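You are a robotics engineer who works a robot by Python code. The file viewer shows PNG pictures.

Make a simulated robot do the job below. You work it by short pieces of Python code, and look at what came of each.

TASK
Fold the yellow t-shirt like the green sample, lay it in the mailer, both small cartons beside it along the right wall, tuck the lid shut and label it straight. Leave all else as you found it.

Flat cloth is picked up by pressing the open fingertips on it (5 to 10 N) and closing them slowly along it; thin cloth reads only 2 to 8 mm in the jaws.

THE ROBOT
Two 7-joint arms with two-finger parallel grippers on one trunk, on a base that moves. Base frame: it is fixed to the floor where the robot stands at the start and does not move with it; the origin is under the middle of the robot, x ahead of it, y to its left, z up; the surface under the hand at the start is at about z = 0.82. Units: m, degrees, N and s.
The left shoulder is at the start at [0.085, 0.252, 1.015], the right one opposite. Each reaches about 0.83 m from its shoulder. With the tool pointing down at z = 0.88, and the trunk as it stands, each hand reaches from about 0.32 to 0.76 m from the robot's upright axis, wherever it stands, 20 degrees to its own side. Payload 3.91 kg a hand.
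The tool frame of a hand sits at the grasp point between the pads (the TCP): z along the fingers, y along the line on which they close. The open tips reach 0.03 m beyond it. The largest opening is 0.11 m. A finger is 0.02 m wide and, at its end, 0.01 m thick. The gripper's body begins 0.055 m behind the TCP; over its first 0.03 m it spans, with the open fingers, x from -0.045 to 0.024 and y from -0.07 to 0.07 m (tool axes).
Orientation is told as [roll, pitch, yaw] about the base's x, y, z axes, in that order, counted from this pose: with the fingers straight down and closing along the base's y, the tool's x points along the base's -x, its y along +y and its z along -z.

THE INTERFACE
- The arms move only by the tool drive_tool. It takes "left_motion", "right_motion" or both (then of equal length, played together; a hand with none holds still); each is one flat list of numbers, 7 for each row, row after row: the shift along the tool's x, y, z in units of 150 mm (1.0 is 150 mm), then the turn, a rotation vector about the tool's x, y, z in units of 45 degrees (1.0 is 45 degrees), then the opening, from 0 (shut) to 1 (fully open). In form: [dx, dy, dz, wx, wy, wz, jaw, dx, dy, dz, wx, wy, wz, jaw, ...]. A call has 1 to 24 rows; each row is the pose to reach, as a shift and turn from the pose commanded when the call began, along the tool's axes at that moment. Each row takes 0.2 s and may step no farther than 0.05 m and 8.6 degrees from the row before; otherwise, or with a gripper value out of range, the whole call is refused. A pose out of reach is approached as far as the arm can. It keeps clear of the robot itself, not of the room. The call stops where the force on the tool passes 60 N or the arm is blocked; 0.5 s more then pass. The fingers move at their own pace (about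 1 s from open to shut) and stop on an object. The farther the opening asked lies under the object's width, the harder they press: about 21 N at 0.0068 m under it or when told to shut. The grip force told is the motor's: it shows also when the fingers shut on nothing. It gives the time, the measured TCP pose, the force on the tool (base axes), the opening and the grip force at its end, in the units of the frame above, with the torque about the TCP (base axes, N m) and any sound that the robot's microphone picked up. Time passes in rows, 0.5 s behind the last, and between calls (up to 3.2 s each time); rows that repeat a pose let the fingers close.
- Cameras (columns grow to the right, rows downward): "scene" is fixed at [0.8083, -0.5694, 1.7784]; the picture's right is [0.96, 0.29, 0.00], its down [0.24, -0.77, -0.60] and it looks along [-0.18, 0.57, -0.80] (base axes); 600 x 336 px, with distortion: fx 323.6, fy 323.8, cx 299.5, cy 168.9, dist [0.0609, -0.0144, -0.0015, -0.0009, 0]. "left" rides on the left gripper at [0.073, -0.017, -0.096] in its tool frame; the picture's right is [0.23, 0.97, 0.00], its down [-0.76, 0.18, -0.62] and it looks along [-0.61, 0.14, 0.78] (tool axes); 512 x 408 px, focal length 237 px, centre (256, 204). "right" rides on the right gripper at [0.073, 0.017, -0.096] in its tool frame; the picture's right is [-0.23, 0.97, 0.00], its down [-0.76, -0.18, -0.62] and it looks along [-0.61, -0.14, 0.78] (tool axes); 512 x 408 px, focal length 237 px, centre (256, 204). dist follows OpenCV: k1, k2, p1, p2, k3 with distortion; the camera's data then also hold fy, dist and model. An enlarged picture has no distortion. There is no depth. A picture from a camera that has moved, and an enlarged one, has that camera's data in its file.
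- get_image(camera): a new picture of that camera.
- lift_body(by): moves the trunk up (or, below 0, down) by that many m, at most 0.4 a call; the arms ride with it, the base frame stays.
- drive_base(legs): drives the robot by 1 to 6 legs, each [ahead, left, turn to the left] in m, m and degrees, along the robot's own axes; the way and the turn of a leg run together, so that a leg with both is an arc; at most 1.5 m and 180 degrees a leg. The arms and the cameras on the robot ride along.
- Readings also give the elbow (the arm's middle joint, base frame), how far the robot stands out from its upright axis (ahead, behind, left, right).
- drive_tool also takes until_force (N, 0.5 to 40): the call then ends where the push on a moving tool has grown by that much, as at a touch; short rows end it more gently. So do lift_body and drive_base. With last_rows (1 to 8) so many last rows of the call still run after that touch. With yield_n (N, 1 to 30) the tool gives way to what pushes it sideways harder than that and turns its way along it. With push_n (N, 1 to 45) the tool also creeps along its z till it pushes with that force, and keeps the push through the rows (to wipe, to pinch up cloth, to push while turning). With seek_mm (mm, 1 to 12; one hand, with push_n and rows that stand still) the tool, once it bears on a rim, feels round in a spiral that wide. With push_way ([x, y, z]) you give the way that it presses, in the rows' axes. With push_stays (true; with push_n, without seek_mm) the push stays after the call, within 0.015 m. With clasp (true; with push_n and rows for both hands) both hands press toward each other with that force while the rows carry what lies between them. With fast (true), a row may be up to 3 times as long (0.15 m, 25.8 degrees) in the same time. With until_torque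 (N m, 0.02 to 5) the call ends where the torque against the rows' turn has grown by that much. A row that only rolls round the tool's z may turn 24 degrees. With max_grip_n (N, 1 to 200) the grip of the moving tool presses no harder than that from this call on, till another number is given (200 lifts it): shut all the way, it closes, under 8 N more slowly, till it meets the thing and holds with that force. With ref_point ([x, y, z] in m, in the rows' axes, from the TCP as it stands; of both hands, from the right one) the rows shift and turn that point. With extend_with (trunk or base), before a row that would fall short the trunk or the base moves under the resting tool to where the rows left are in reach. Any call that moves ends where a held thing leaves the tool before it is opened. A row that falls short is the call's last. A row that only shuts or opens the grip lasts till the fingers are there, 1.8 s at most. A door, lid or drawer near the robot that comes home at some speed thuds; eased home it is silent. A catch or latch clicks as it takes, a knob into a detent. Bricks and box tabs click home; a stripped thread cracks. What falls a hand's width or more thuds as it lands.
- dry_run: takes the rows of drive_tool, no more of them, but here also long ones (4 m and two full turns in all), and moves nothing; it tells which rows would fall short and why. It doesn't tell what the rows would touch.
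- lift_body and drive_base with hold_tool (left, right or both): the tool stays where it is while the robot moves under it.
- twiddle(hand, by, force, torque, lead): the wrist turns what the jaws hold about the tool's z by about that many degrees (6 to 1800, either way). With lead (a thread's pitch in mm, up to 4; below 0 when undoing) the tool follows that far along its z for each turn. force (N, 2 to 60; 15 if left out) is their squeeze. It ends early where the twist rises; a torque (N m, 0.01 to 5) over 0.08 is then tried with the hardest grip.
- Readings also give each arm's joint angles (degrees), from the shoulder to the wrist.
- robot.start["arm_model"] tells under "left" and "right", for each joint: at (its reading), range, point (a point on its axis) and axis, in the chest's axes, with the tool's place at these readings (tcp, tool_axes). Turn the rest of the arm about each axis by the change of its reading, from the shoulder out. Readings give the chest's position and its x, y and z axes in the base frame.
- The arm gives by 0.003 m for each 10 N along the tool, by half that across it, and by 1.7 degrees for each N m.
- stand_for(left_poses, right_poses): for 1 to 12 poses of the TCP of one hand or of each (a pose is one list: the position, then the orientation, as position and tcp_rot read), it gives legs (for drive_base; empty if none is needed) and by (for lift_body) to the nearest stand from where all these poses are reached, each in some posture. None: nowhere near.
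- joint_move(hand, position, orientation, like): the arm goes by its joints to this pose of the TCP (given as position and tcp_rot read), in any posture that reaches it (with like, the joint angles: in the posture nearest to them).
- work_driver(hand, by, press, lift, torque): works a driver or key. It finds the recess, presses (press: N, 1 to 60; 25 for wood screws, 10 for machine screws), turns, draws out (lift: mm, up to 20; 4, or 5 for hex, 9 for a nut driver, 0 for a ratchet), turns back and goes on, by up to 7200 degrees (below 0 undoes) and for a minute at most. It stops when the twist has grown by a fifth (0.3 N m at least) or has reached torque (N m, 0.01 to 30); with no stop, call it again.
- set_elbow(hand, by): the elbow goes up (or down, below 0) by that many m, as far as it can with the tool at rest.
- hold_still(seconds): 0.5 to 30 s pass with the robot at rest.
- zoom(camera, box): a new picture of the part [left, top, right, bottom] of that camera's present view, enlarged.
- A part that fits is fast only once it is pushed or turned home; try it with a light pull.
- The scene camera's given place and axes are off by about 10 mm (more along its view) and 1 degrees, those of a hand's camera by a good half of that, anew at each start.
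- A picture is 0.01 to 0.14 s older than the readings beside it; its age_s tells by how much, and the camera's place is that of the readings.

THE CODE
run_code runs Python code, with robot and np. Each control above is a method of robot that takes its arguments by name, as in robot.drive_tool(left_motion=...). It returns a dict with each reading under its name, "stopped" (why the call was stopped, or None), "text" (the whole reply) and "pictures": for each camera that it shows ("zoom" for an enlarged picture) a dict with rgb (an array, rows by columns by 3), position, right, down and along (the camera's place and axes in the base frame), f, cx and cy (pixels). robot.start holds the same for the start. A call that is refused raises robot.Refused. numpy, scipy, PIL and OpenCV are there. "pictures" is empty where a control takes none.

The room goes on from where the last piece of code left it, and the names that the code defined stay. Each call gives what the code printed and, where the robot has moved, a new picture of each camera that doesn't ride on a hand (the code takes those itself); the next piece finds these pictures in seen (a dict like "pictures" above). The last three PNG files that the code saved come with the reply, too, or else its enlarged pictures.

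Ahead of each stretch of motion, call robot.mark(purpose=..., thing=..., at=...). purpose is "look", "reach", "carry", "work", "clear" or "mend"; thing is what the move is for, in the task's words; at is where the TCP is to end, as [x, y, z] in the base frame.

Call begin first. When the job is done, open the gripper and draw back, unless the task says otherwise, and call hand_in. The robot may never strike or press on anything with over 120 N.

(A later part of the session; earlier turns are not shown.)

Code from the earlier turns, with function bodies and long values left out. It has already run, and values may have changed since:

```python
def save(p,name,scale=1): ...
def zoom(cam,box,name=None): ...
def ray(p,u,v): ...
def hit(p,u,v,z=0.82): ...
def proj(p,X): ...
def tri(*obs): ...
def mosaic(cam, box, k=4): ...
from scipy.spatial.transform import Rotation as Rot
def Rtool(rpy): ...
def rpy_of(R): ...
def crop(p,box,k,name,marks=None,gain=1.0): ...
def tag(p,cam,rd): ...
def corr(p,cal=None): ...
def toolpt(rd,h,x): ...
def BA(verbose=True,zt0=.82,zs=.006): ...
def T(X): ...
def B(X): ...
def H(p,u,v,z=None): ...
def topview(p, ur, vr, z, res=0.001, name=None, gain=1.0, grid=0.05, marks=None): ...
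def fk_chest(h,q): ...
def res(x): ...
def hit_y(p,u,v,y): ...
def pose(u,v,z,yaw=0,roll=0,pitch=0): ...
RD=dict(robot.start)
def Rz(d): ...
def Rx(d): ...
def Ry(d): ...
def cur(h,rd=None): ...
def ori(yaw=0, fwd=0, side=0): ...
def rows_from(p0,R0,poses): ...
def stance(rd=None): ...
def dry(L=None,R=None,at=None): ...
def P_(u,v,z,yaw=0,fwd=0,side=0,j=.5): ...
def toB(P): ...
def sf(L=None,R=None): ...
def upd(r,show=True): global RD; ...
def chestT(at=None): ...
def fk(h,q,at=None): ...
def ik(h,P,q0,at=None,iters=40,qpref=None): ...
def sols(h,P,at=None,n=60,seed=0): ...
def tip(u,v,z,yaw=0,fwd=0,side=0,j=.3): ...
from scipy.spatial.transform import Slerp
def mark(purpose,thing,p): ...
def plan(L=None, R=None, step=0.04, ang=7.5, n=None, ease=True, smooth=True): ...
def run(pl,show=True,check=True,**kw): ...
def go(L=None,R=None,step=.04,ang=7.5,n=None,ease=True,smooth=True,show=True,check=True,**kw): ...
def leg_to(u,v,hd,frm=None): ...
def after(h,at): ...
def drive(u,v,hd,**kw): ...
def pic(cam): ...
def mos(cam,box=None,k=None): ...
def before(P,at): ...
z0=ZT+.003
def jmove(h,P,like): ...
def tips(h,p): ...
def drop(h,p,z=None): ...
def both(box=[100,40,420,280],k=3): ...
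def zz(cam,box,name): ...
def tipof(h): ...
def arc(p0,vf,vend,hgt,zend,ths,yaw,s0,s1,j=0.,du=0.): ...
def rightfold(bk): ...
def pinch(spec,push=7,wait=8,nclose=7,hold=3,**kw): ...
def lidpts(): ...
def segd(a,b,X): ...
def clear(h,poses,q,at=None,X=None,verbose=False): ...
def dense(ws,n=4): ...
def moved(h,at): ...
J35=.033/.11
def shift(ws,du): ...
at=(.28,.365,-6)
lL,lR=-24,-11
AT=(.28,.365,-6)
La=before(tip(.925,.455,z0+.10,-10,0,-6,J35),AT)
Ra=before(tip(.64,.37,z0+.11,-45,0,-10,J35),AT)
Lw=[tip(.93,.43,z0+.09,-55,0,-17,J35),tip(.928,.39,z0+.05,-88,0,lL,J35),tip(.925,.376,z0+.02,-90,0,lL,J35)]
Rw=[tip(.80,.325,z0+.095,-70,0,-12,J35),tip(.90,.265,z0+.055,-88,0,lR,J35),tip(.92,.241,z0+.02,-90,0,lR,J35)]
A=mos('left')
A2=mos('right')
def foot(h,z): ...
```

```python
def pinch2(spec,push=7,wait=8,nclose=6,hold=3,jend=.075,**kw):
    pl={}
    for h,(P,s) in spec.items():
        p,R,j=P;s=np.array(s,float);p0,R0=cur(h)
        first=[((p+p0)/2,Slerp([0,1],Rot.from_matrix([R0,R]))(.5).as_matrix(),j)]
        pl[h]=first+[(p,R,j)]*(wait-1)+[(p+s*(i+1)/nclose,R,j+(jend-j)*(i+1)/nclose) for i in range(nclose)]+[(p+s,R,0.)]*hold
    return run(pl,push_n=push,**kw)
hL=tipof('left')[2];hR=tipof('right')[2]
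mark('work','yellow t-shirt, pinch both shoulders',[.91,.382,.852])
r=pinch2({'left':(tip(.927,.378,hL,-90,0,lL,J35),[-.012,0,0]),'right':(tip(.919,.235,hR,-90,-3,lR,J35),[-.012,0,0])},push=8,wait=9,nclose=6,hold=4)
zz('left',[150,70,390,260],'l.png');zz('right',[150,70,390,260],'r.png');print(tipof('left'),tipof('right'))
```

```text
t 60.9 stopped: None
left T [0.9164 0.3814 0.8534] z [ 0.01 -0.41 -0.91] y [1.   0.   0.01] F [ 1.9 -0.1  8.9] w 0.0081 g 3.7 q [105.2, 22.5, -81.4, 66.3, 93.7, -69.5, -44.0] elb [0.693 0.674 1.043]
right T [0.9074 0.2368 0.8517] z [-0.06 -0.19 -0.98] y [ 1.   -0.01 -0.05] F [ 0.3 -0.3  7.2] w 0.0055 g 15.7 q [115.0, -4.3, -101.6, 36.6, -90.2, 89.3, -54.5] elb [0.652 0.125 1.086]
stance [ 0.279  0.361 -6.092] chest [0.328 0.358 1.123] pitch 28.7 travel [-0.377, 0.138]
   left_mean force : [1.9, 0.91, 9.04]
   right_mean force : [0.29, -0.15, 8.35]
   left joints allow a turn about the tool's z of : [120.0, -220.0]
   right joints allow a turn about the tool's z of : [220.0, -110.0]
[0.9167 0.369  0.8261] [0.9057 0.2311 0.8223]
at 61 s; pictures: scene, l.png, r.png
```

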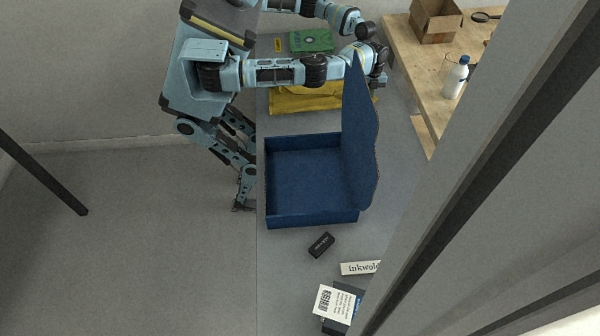

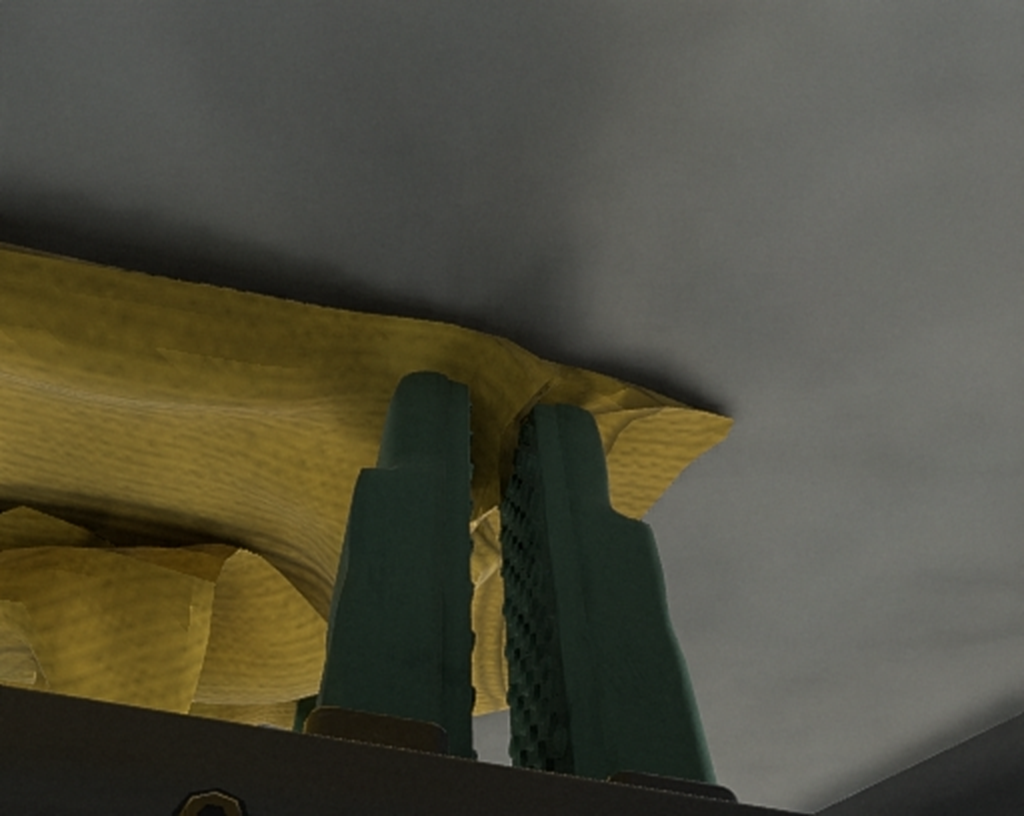

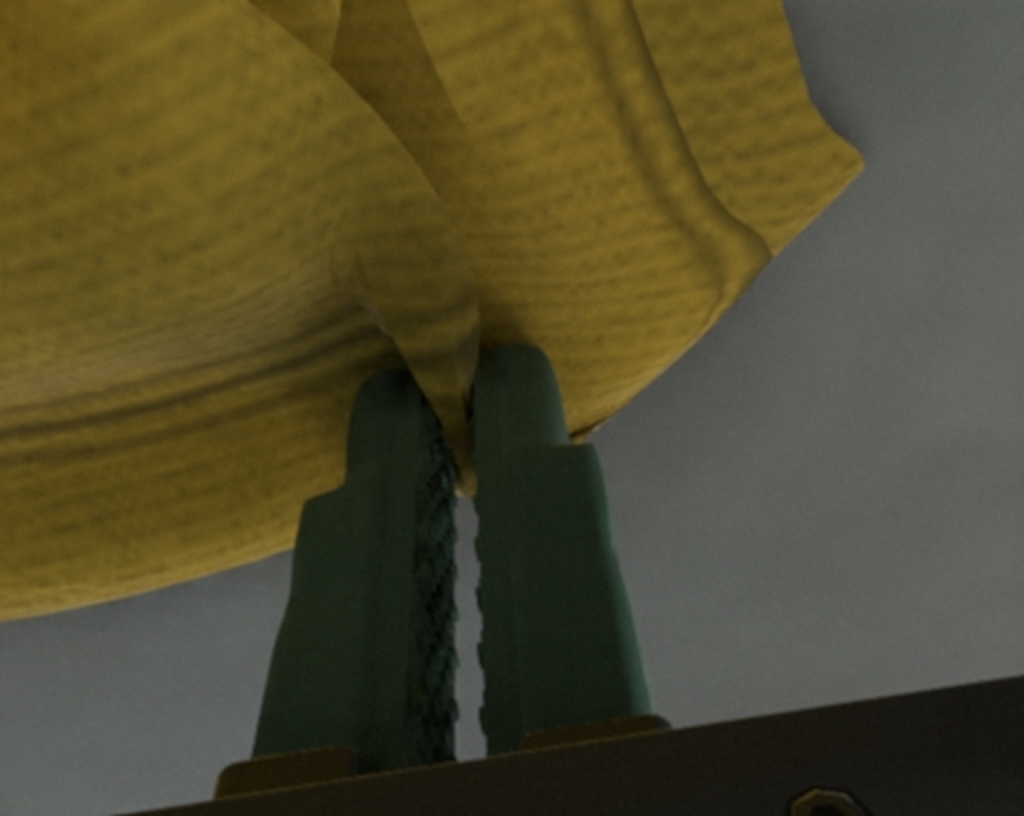

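```python
l0=tipof('left');r0=tipof('right')
def pair(du,h,fw,ll,lr,j=0.,dv=0.): return tip(l0[0]+du,l0[1]+dv,z0+h,-90,fw,ll,j),tip(r0[0]+du,r0[1]+dv,z0+h,-90,fw,lr,j)
W=[pair(-.012,.018,-5,-25,-13),pair(-.055,.06,-14,-28,-17),pair(-.115,.12,-24,-31,-21)]
Lw=[w[0] for w in W];Rw=[w[1] for w in W]
print(clear('left',dense([cur('left')+(0,)]+Lw),RD['left_joint angles'])[1],clear('right',dense([cur('right')+(0,)]+Rw),RD['right_joint angles'])[1])
mark('work','yellow t-shirt, fold collar end onto hem',Lw[-1][0])
go(Lw,Rw,step=.028,ang=5)
S=mos('scene',[250,20,400,140],4);save(S,'s.png',1.6)
save(pic('left'),'l.png',2);save(pic('right'),'r.png',2)
```

```text
{'lid': np.float64(0.304), 'elbow_v': np.float64(0.702), 'elbow_z': np.float64(1.043), 'err': np.float64(0.0), 'margin': 26} {'lid': np.float64(0.025), 'elbow_v': np.float64(0.125), 'elbow_z': np.float64(1.086), 'err': np.float64(0.0), 'margin': 3}
t 62.8 stopped: None
left T [0.8136 0.3815 0.9609] z [-0.41 -0.46 -0.79] y [ 0.91 -0.2  -0.36] F [-0.4  0.6 -0.6] w 0.0038 g 20.2 q [108.9, 27.0, -74.1, 77.4, 115.9, -89.6, -39.1] elb [0.692 0.699 1.068]
right T [0.8025 0.2401 0.9622] z [-0.41 -0.32 -0.86] y [ 0.91 -0.15 -0.38] F [0. 0. 0.] w 0.0052 g 14.7 q [131.2, -0.7, -112.7, 56.1, -62.5, 109.7, -39.1] elb [0.648 0.103 1.173]
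stance [ 0.279  0.361 -6.092] chest [0.329 0.358 1.122] pitch 28.8 travel [-0.377, 0.138]
   left joints allow a turn about the tool's z of : [130.0, -230.0]
   right joints allow a turn about the tool's z of : [200.0, -130.0]
at 63 s; pictures: scene, s.png, l.png, r.png
```

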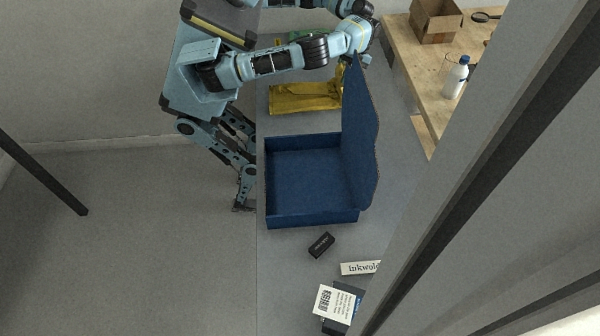

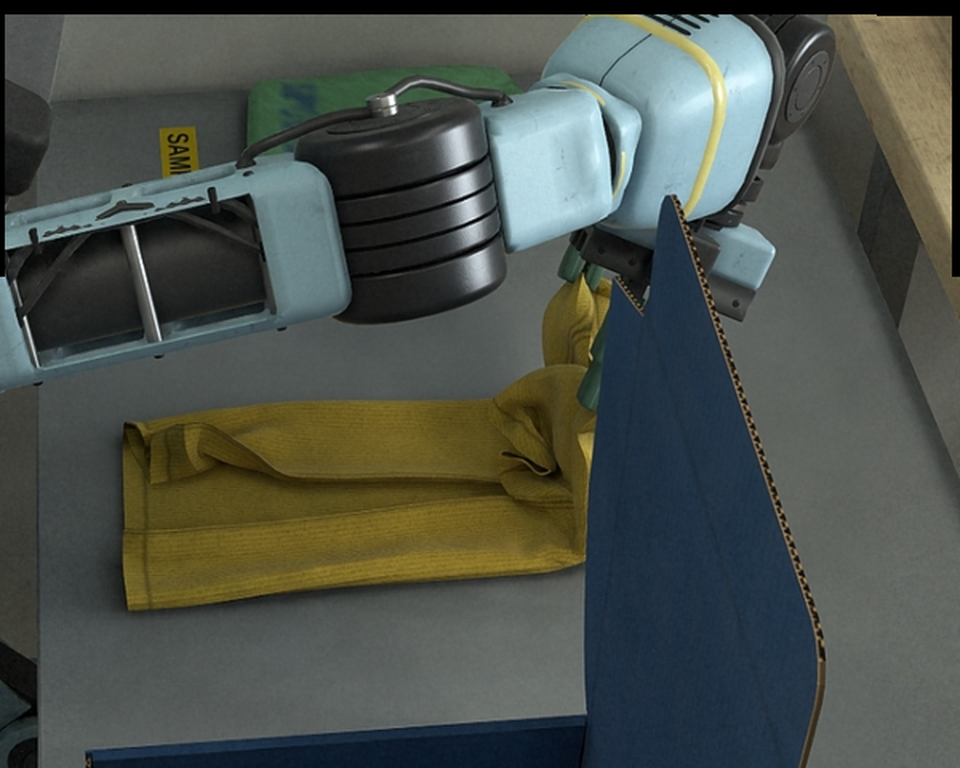

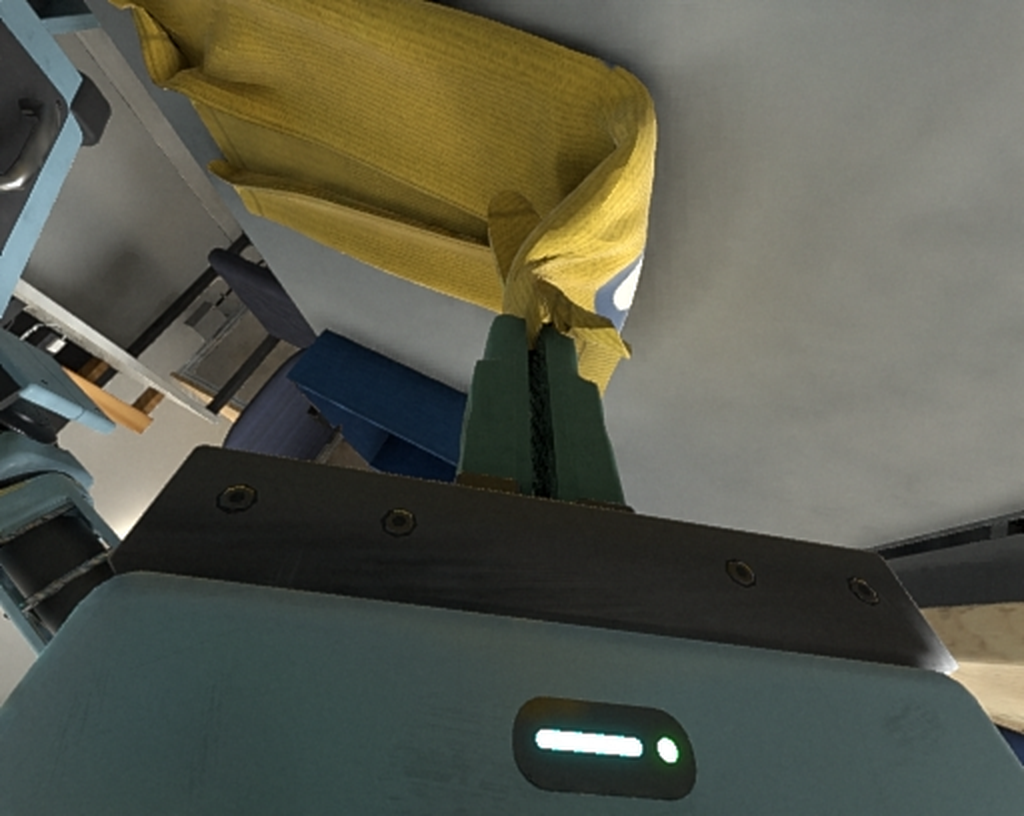

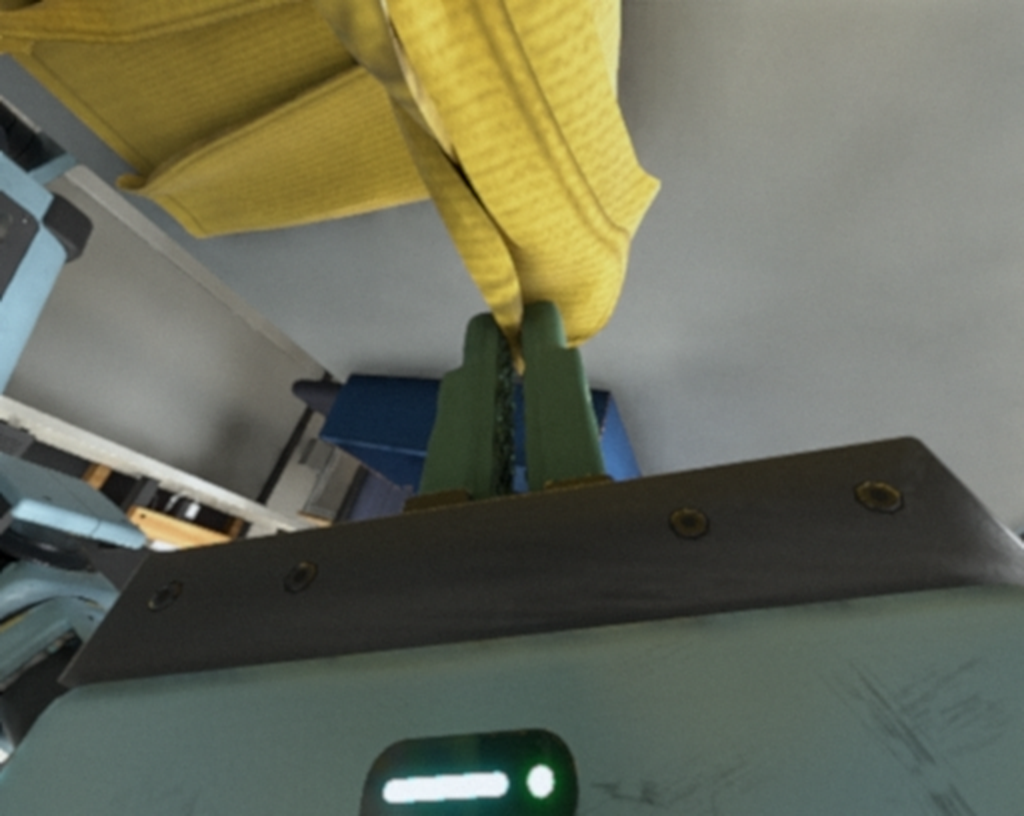

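```python
u,v,hd=stance();AT=(u-.115,v,hd)
mark('work','yellow t-shirt, fold collar end onto hem',after('left',AT))
drive(*AT)
print(tipof('left'),tipof('right'))
W=[pair(-.275,.085,-8,-22,-9),pair(-.315,.055,10,-14,0),pair(-.345,.035,26,-10,5)]
Lw=[w[0] for w in W];Rw=[w[1] for w in W]
print(clear('left',dense([cur('left')+(0,)]+Lw),RD['left_joint angles'])[1],clear('right',dense([cur('right')+(0,)]+Rw),RD['right_joint angles'])[1])
mark('work','yellow t-shirt, fold collar end onto hem',Lw[-1][0])
go(Lw,Rw,step=.028,ang=6)
S=mos('scene',[250,20,400,140],4);topview(S,(.44,.9),(.1,.55),z0+.01,.0005,'s.png',1.2)
save(pic('left'),'l.png',2);save(pic('right'),'r.png',2)
```

```text
t 64.5 stopped: None
left T [0.6999 0.3797 0.9609] z [-0.41 -0.46 -0.79] y [ 0.91 -0.21 -0.36] F [-1.   0.6 -0.7] w 0.0038 g 19.9 q [108.9, 27.0, -74.1, 77.4, 115.9, -89.5, -39.2] elb [0.579 0.698 1.068]
right T [0.6881 0.2387 0.9628] z [-0.41 -0.32 -0.86] y [ 0.91 -0.15 -0.38] F [ 0.3 -0.1  0.3] w 0.0052 g 15.1 q [131.2, -0.6, -112.6, 56.2, -62.6, 109.7, -39.1] elb [0.534 0.101 1.173]
stance [ 0.162  0.364 -5.992] chest [0.215 0.357 1.122] pitch 28.8 travel [-0.377, 0.137]
[0.6875 0.366  0.9373] [0.676  0.2291 0.9371]
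{'lid': np.float64(0.29), 'elbow_v': np.float64(0.741), 'elbow_z': np.float64(1.068), 'err': np.float64(0.0), 'margin': 9} {'lid': np.float64(0.096), 'elbow_v': np.float64(0.101), 'elbow_z': np.float64(1.173), 'err': np.float64(0.0), 'margin': 5}
t 67.4 stopped: None
left T [0.5585 0.373  0.8828] z [ 0.43 -0.15 -0.89] y [0.9  0.08 0.43] F [ 1.  -0.8 -0.2] w 0.0035 g 19.4 q [112.0, 26.2, -96.7, 134.7, 51.5, -90.5, 28.3] elb [0.58  0.693 1.071]
right T [0.5475 0.2288 0.8821] z [ 0.44  0.08 -0.9 ] y [ 0.9  -0.04  0.44] F [0.1 0.1 0.1] w 0.0049 g 14.5 q [134.4, 29.5, -118.2, 137.9, -124.4, 68.9, 22.2] elb [ 0.484 -0.067  1.178]
stance [ 0.161  0.364 -5.992] chest [0.216 0.357 1.121] pitch 28.9 travel [-0.377, 0.137]
   left joints allow a turn about the tool's z of : [240.0, -170.0]
   right joints allow a turn about the tool's z of : [190.0, -220.0]
at 67 s; pictures: scene, s.png, l.png, r.png
```

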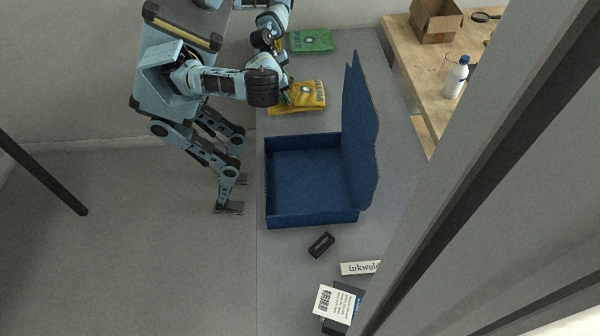

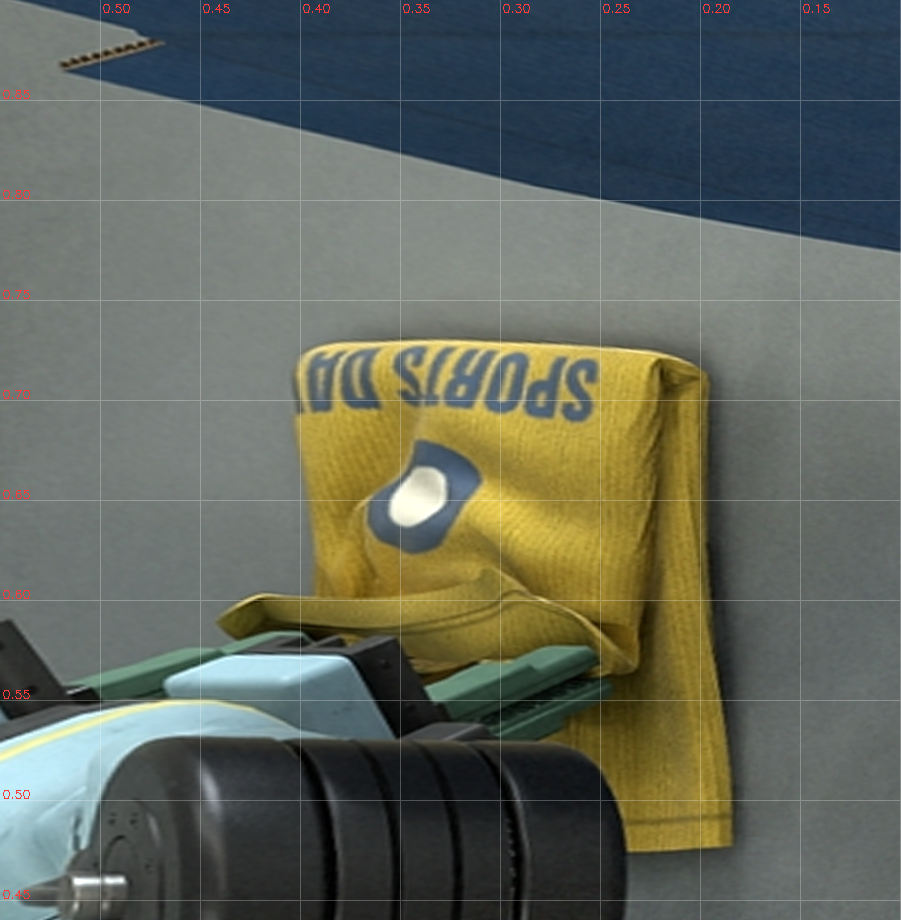

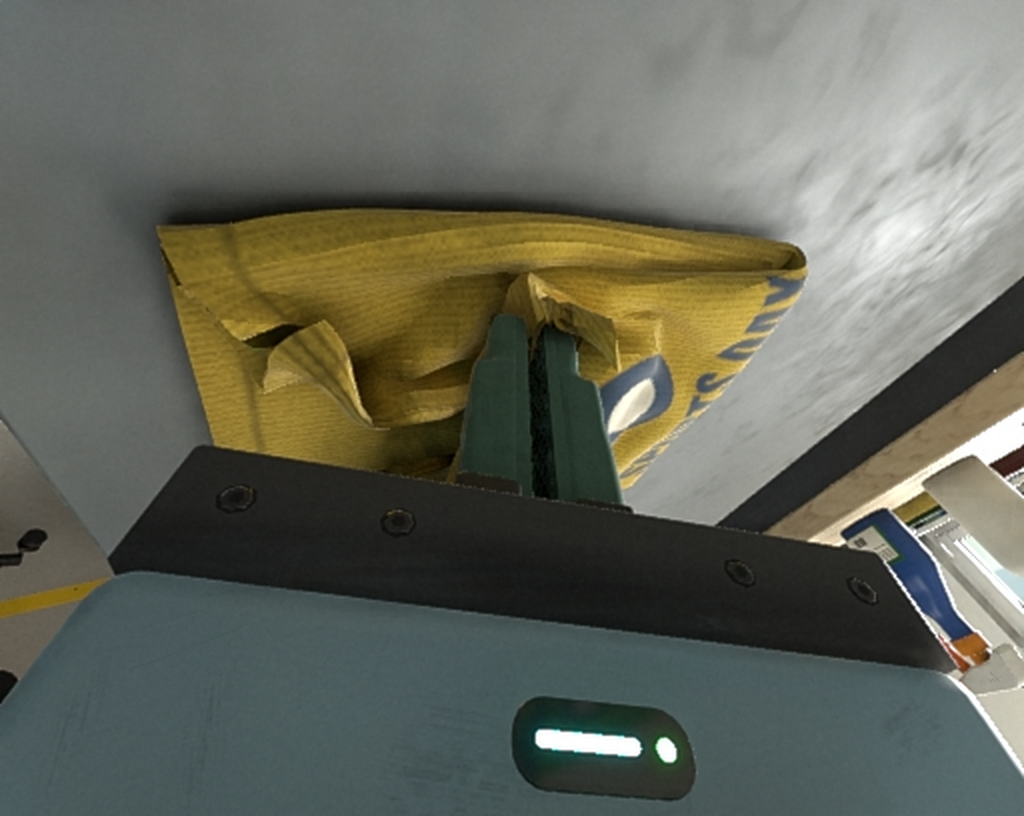

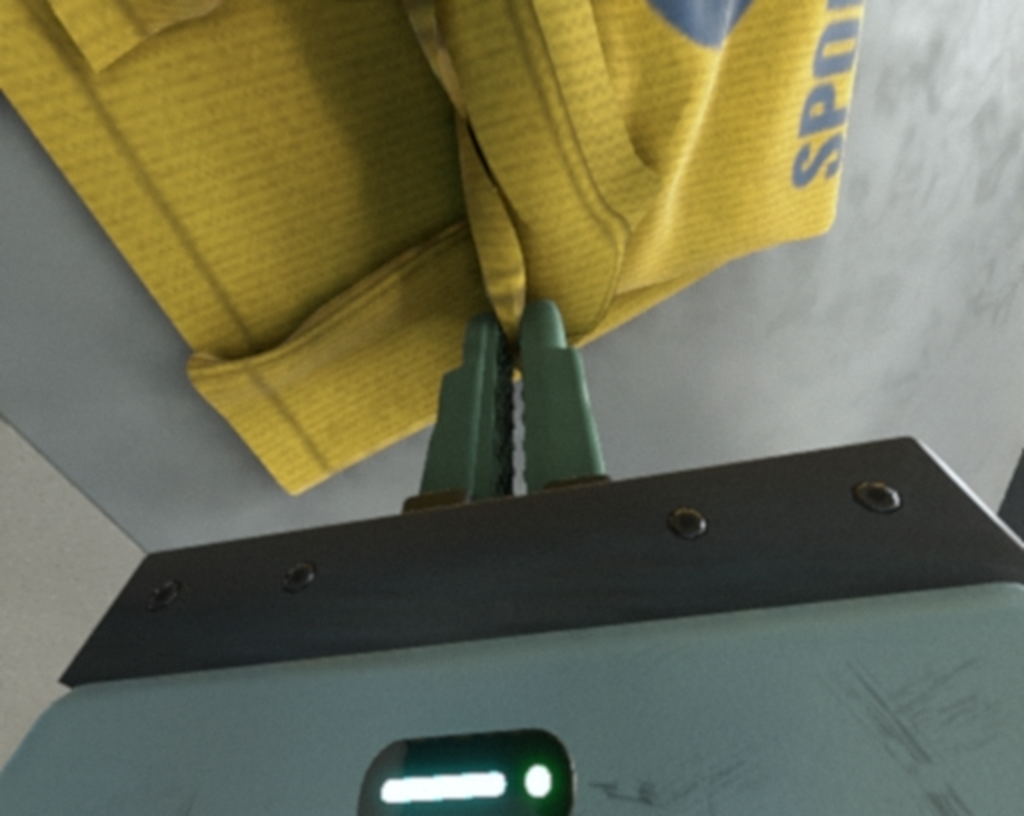

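```python
W=[pair(-.36,.024,20,-10,5,0,-.003),pair(-.372,.016,12,-10,5,0,-.005)]
Lw=[w[0] for w in W];Rw=[w[1] for w in W]
mark('work','yellow t-shirt, fold collar end onto hem',Lw[-1][0])
go(Lw,Rw,step=.015,ang=5,show=False)
W=[pair(-.373,.016,12,-10,5,.14,-.005),pair(-.378,.015,9,-10,5,.15,-.005),pair(-.405,.014,2,-10,5,.15,-.005),pair(-.435,.016,-4,-10,5,.15,-.005),pair(-.44,.04,-8,-10,5,.2,-.005),pair(-.41,.075,-8,-10,5,.3,-.005)]
Lw=[w[0] for w in W];Rw=[w[1] for w in W]
print(dry(Lw,Rw)['text'])
S=mos('scene',[250,20,400,140],4);topview(S,(.44,.9),(.1,.55),z0+.01,.0005,'s.png',1.2)
save(pic('left'),'l.png',2);save(pic('right'),'r.png',2)
print(RD['left_contact_force'],RD['right_contact_force'])
```

```text
every row is in reach
[1.3, 0.3, 3.4] [0.3, 0.5, 0.6]
at 69 s; pictures: scene, s.png, l.png, r.png
```

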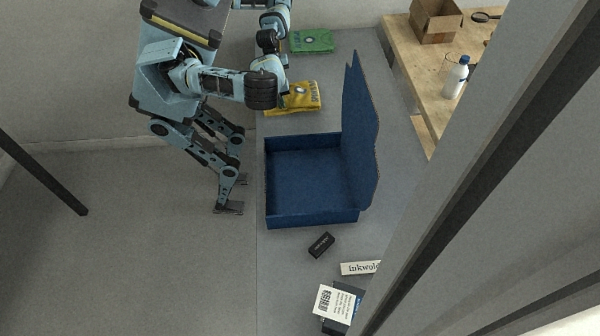

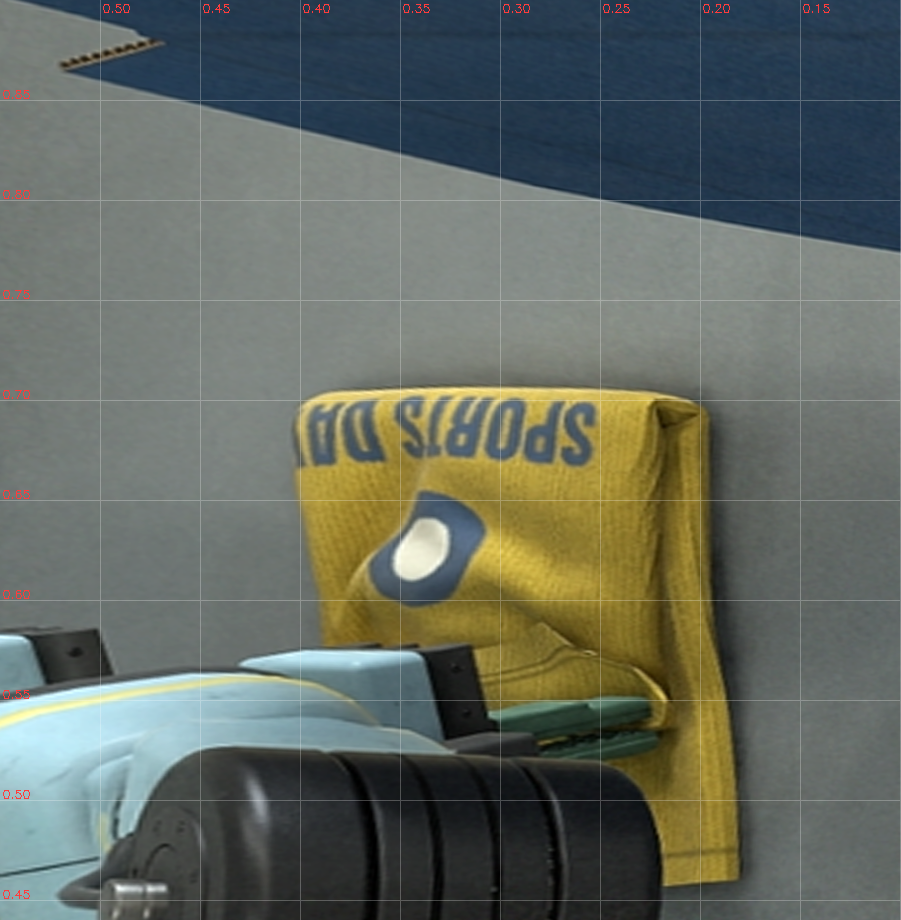

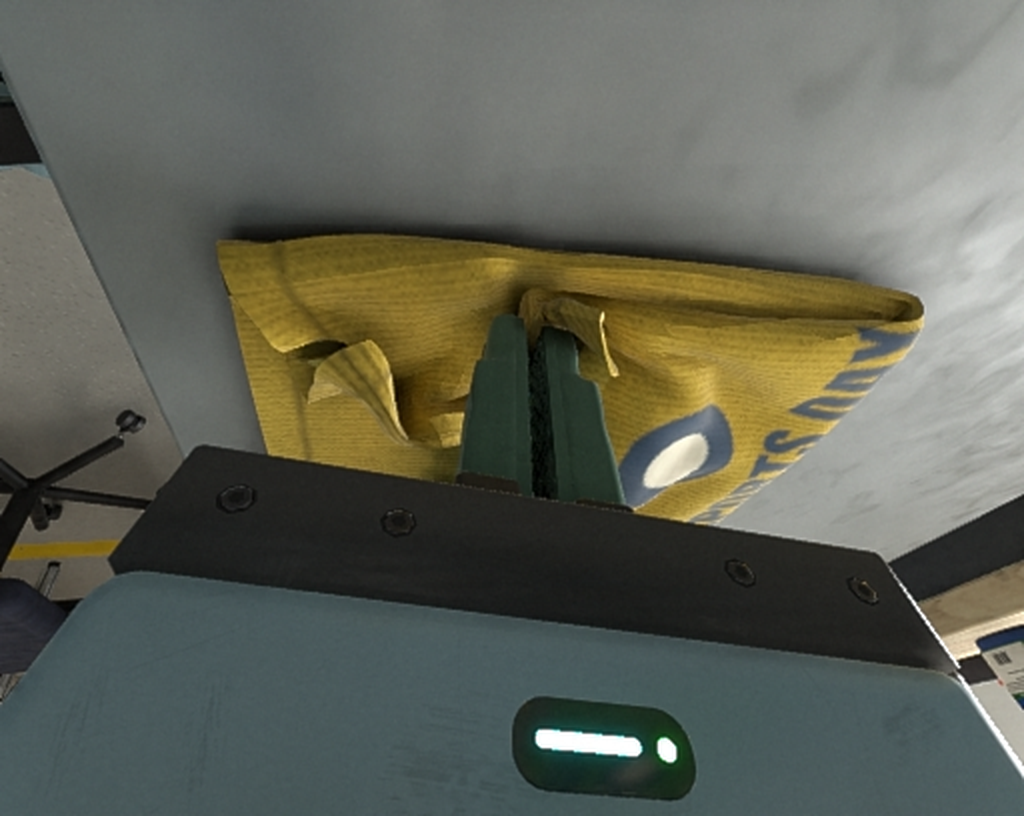

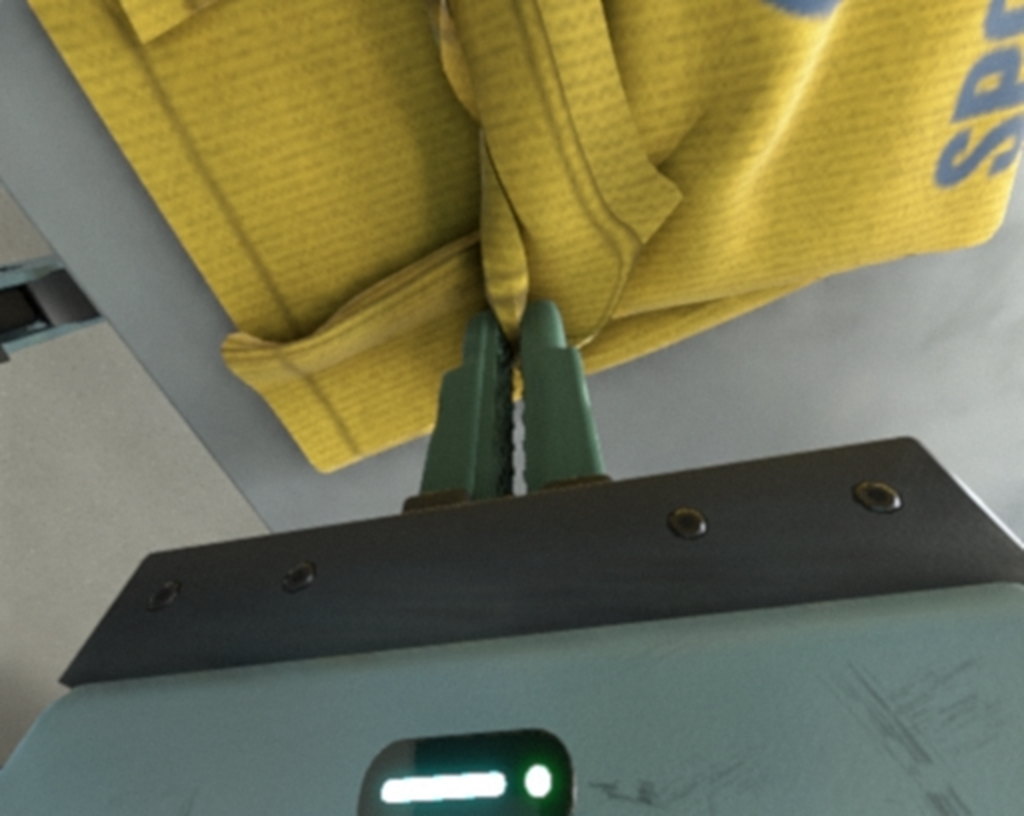

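```python
def pr(du,h,fw,j):
    a,b=pair(du,h,fw,-10,5,j,-.005);return (a[0]+[0,0,.003],a[1],a[2]),b
W=[pr(-.372,.018,12,.1),pr(-.373,.02,11,.16),pr(-.385,.021,7,.17),pr(-.41,.021,1,.17),pr(-.435,.023,-5,.17),pr(-.445,.045,-8,.22),pr(-.425,.08,-8,.3)]
Lw=[w[0] for w in W];Rw=[w[1] for w in W]
mark('clear','yellow t-shirt',Lw[-1][0])
go(Lw,Rw,step=.012,ang=5)
S=mos('scene',[250,20,400,140],4);topview(S,(.40,.86),(.1,.55),z0+.01,.0005,'s.png',1.2)
save(pic('left'),'l.png',2);save(pic('right'),'r.png',2)
```

```text
t 71.5 stopped: None
left T [0.4957 0.3694 0.9322] z [-0.14 -0.17 -0.98] y [ 0.99 -0.02 -0.14] F [-0.4 -0.  -0.6] w 0.0328 g 0.1 q [110.8, 28.2, -83.4, 128.0, 92.2, -84.9, 15.1] elb [0.576 0.703 1.085]
right T [0.4845 0.2237 0.9306] z [-0.14  0.08 -0.99] y [ 0.99  0.02 -0.14] F [-0.2 -0.   0.1] w 0.0325 g 0.1 q [136.9, 33.6, -110.1, 130.3, -74.8, 68.8, -6.7] elb [ 0.465 -0.084  1.205]
stance [ 0.161  0.364 -5.992] chest [0.214 0.358 1.13 ] pitch 28.2 travel [-0.384, 0.13]
   left joints allow a turn about the tool's z of : [180.0, -160.0]
   right joints allow a turn about the tool's z of : [200.0, -170.0]
at 71 s; pictures: scene, s.png, l.png, r.png
```

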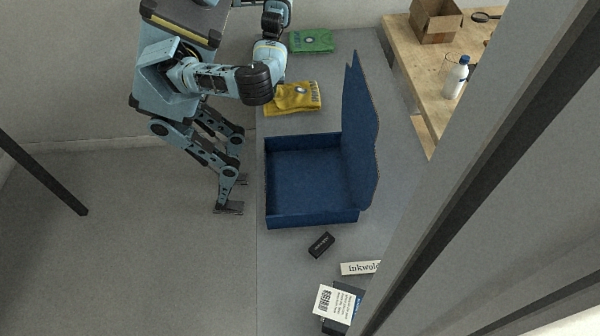

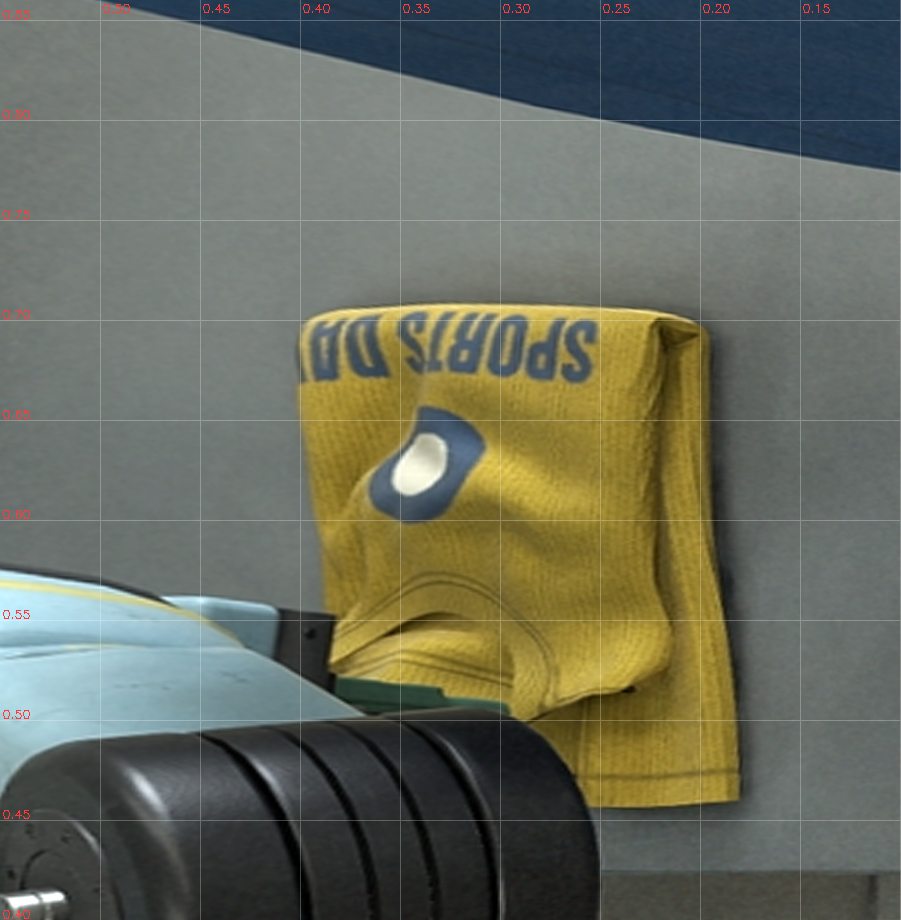

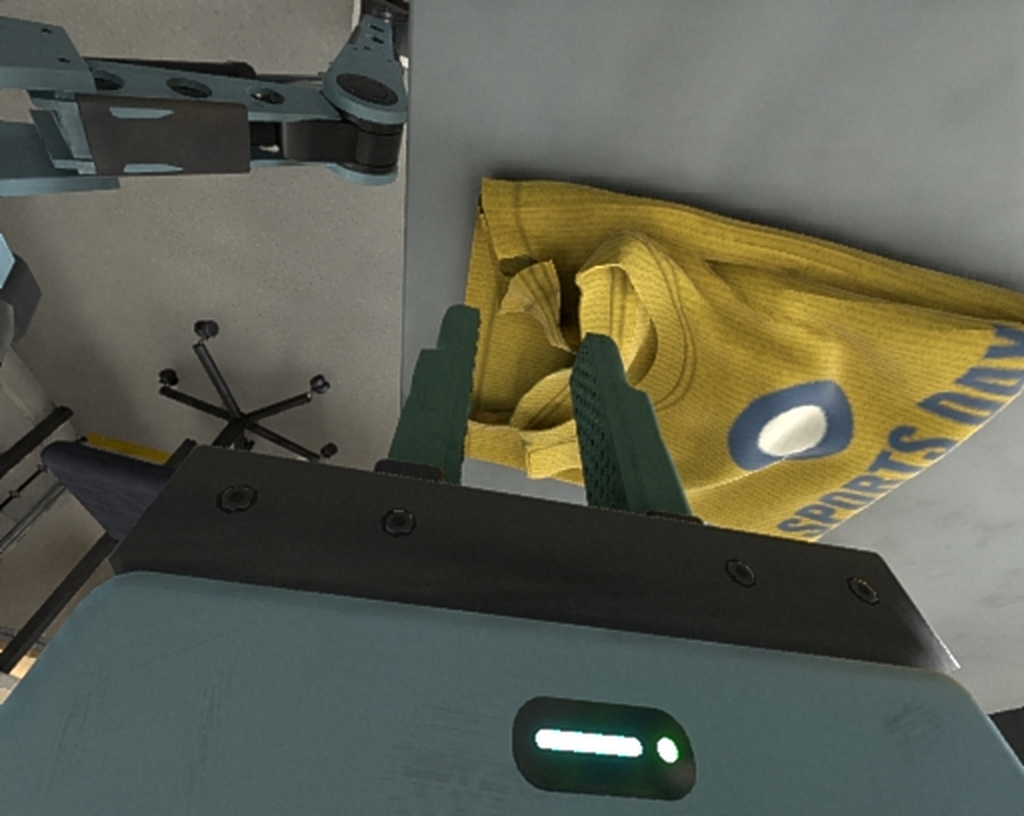

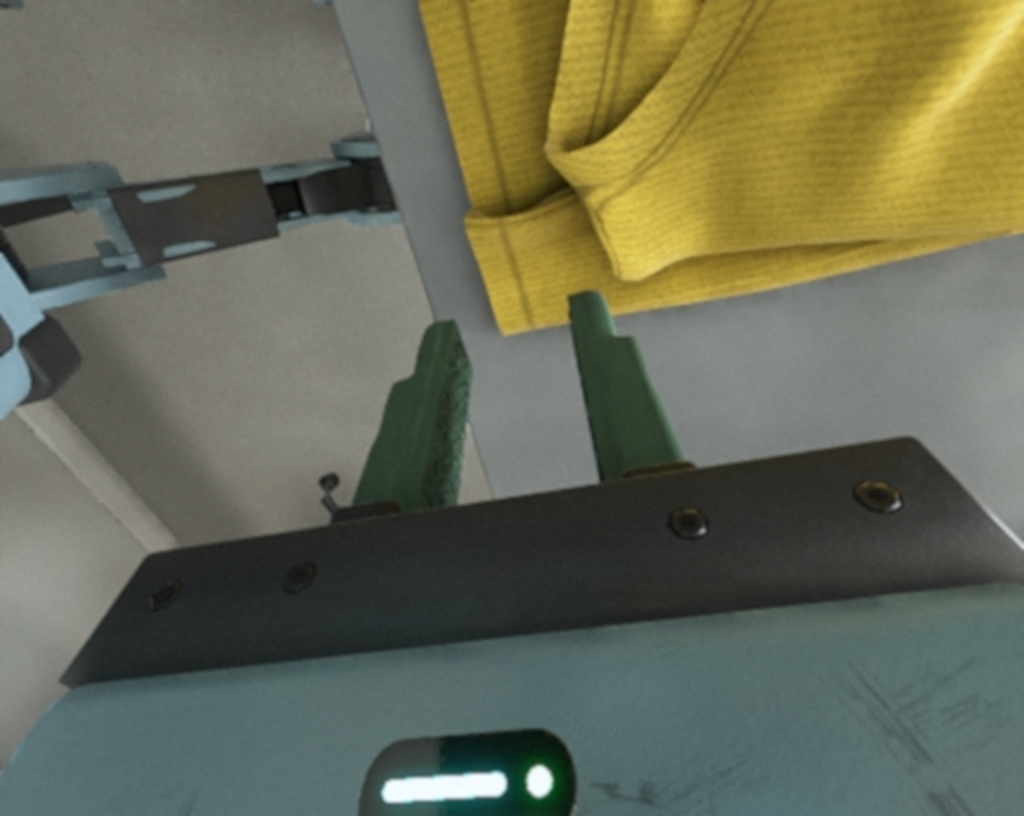

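```python
a=mos('left');b=mos('right')
topview(a,(.42,.74),(.15,.43),z0+.02,.0003,'l.png',1.1,.02);
topview(b,(.42,.74),(.15,.43),z0+.02,.0003,'r.png',1.1,.02);
topview(S,(.42,.74),(.15,.43),z0+.02,.0003,'s.png',1.3,.02);
```

```text
at 71 s; pictures: l.png, r.png, s.png
```

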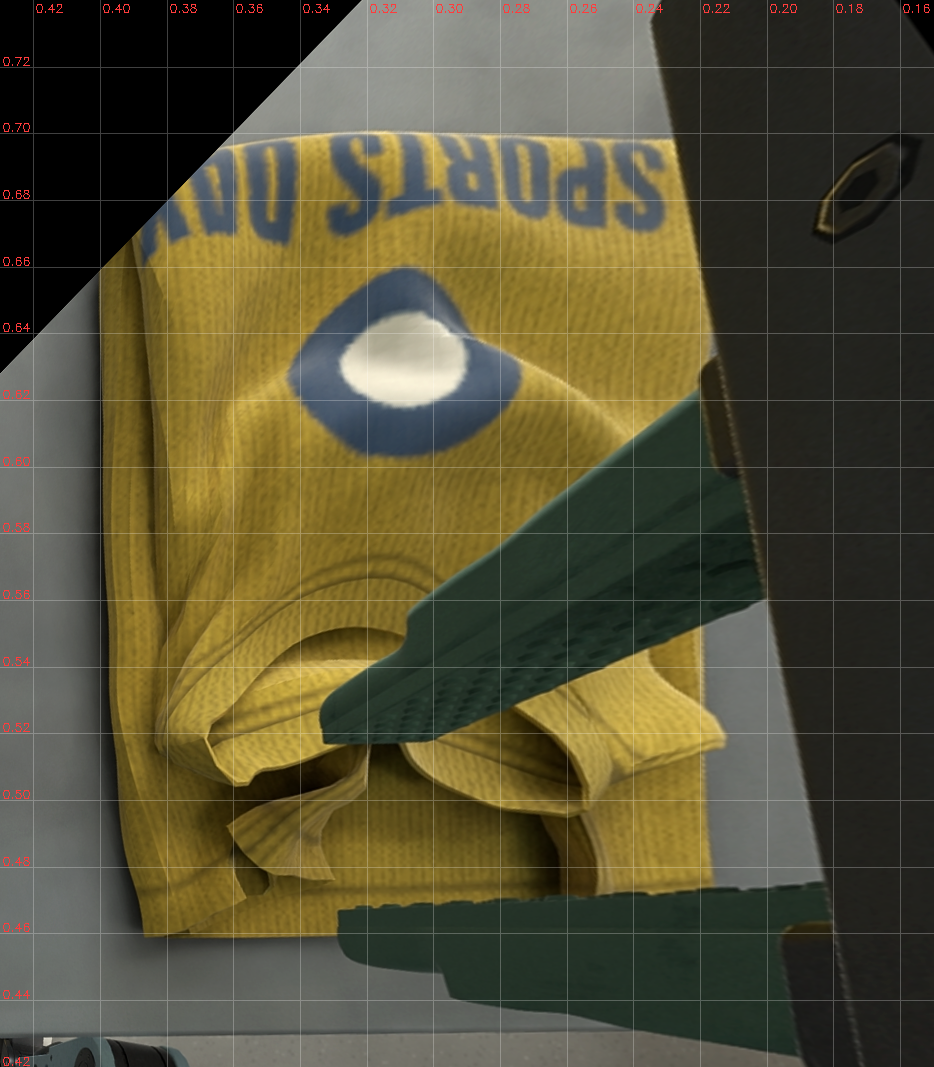

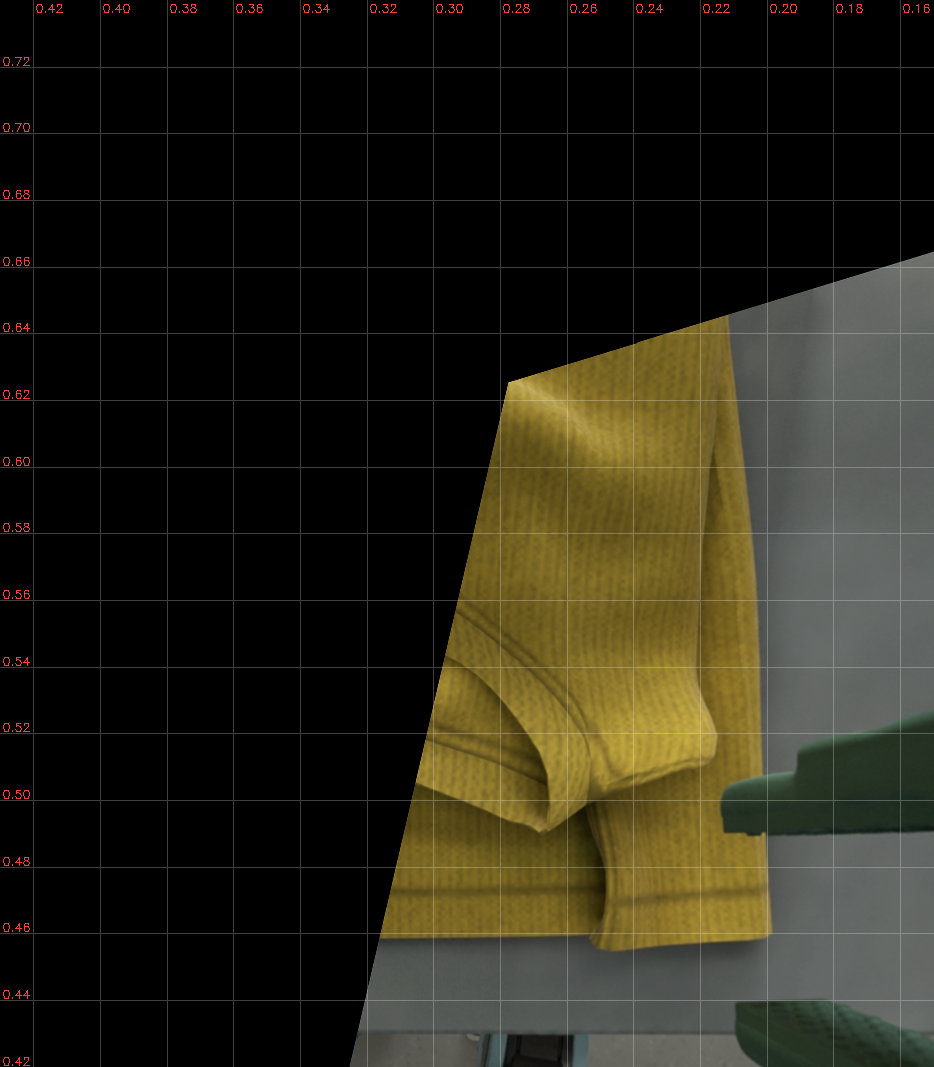

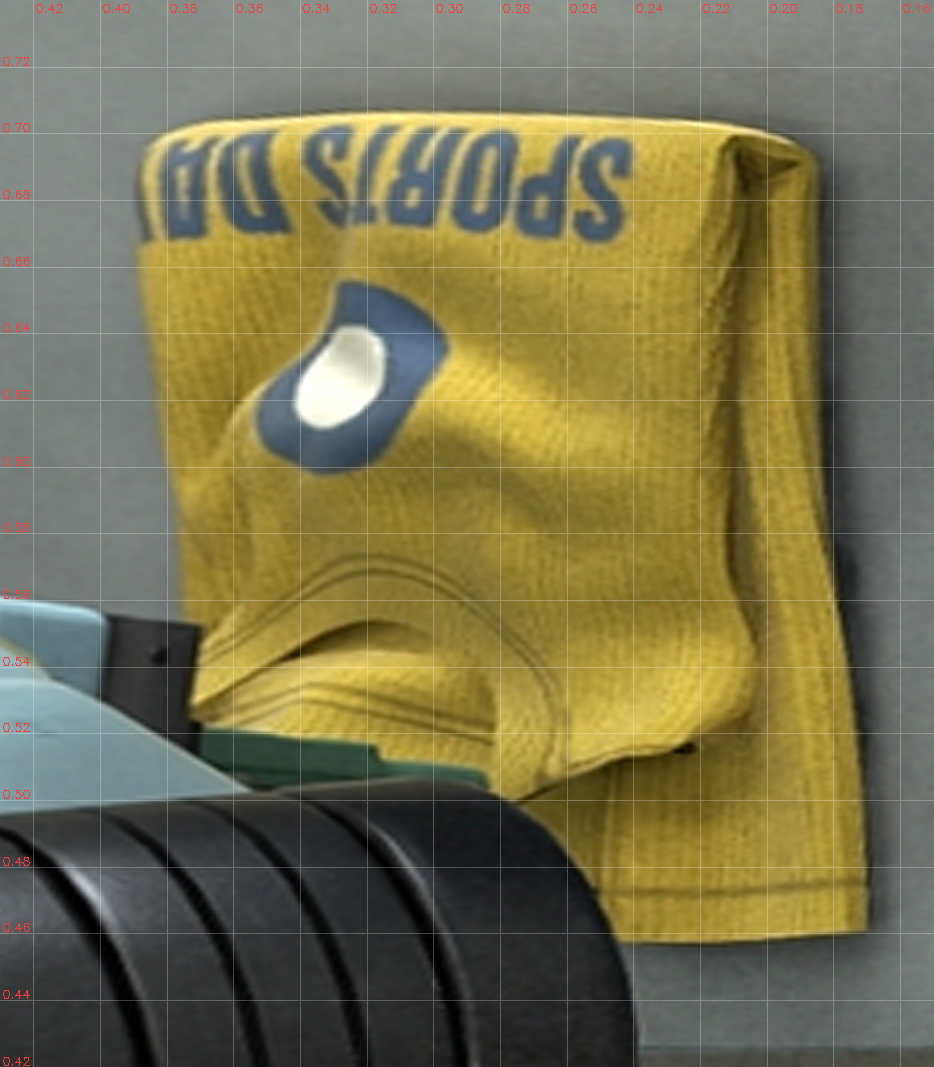

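```python
J34=.034/.11
Lw=[tip(.52,.371,z0+.045,-90,6,-10,J34),tip(.528,.372,z0+.010,-90,12,-10,J34)]
Rw=[tip(.51,.229,z0+.045,-90,6,5,J34),tip(.518,.232,z0+.010,-90,12,5,J34)]
mark('mend','yellow t-shirt, top half ends short of the hem',Lw[-1][0])
go(Lw,Rw,step=.025,ang=6)
zz('left',[130,60,410,280],'l.png');zz('right',[130,60,410,280],'r.png');
```

```text
t 73.5 stopped: None
left T [0.5224 0.3766 0.8597] z [ 0.21 -0.17 -0.96] y [0.98 0.03 0.2 ] F [-0.2 -0.5  0.6] w 0.0328 g 0.1 q [106.5, 28.4, -95.4, 133.6, 60.0, -84.6, 23.6] elb [0.571 0.705 1.054]
right T [0.5113 0.2292 0.8604] z [ 0.21  0.09 -0.97] y [ 0.98 -0.02  0.21] F [-0.  -0.1  0.5] w 0.0325 g 0.1 q [131.6, 29.5, -119.4, 135.6, -112.3, 63.4, 15.4] elb [ 0.485 -0.067  1.175]
stance [ 0.161  0.364 -5.992] chest [0.214 0.358 1.129] pitch 28.2 travel [-0.384, 0.13]
   left joints allow a turn about the tool's z of : [240.0, -170.0]
   right joints allow a turn about the tool's z of : [180.0, -210.0]
at 74 s; pictures: scene, l.png, r.png
```

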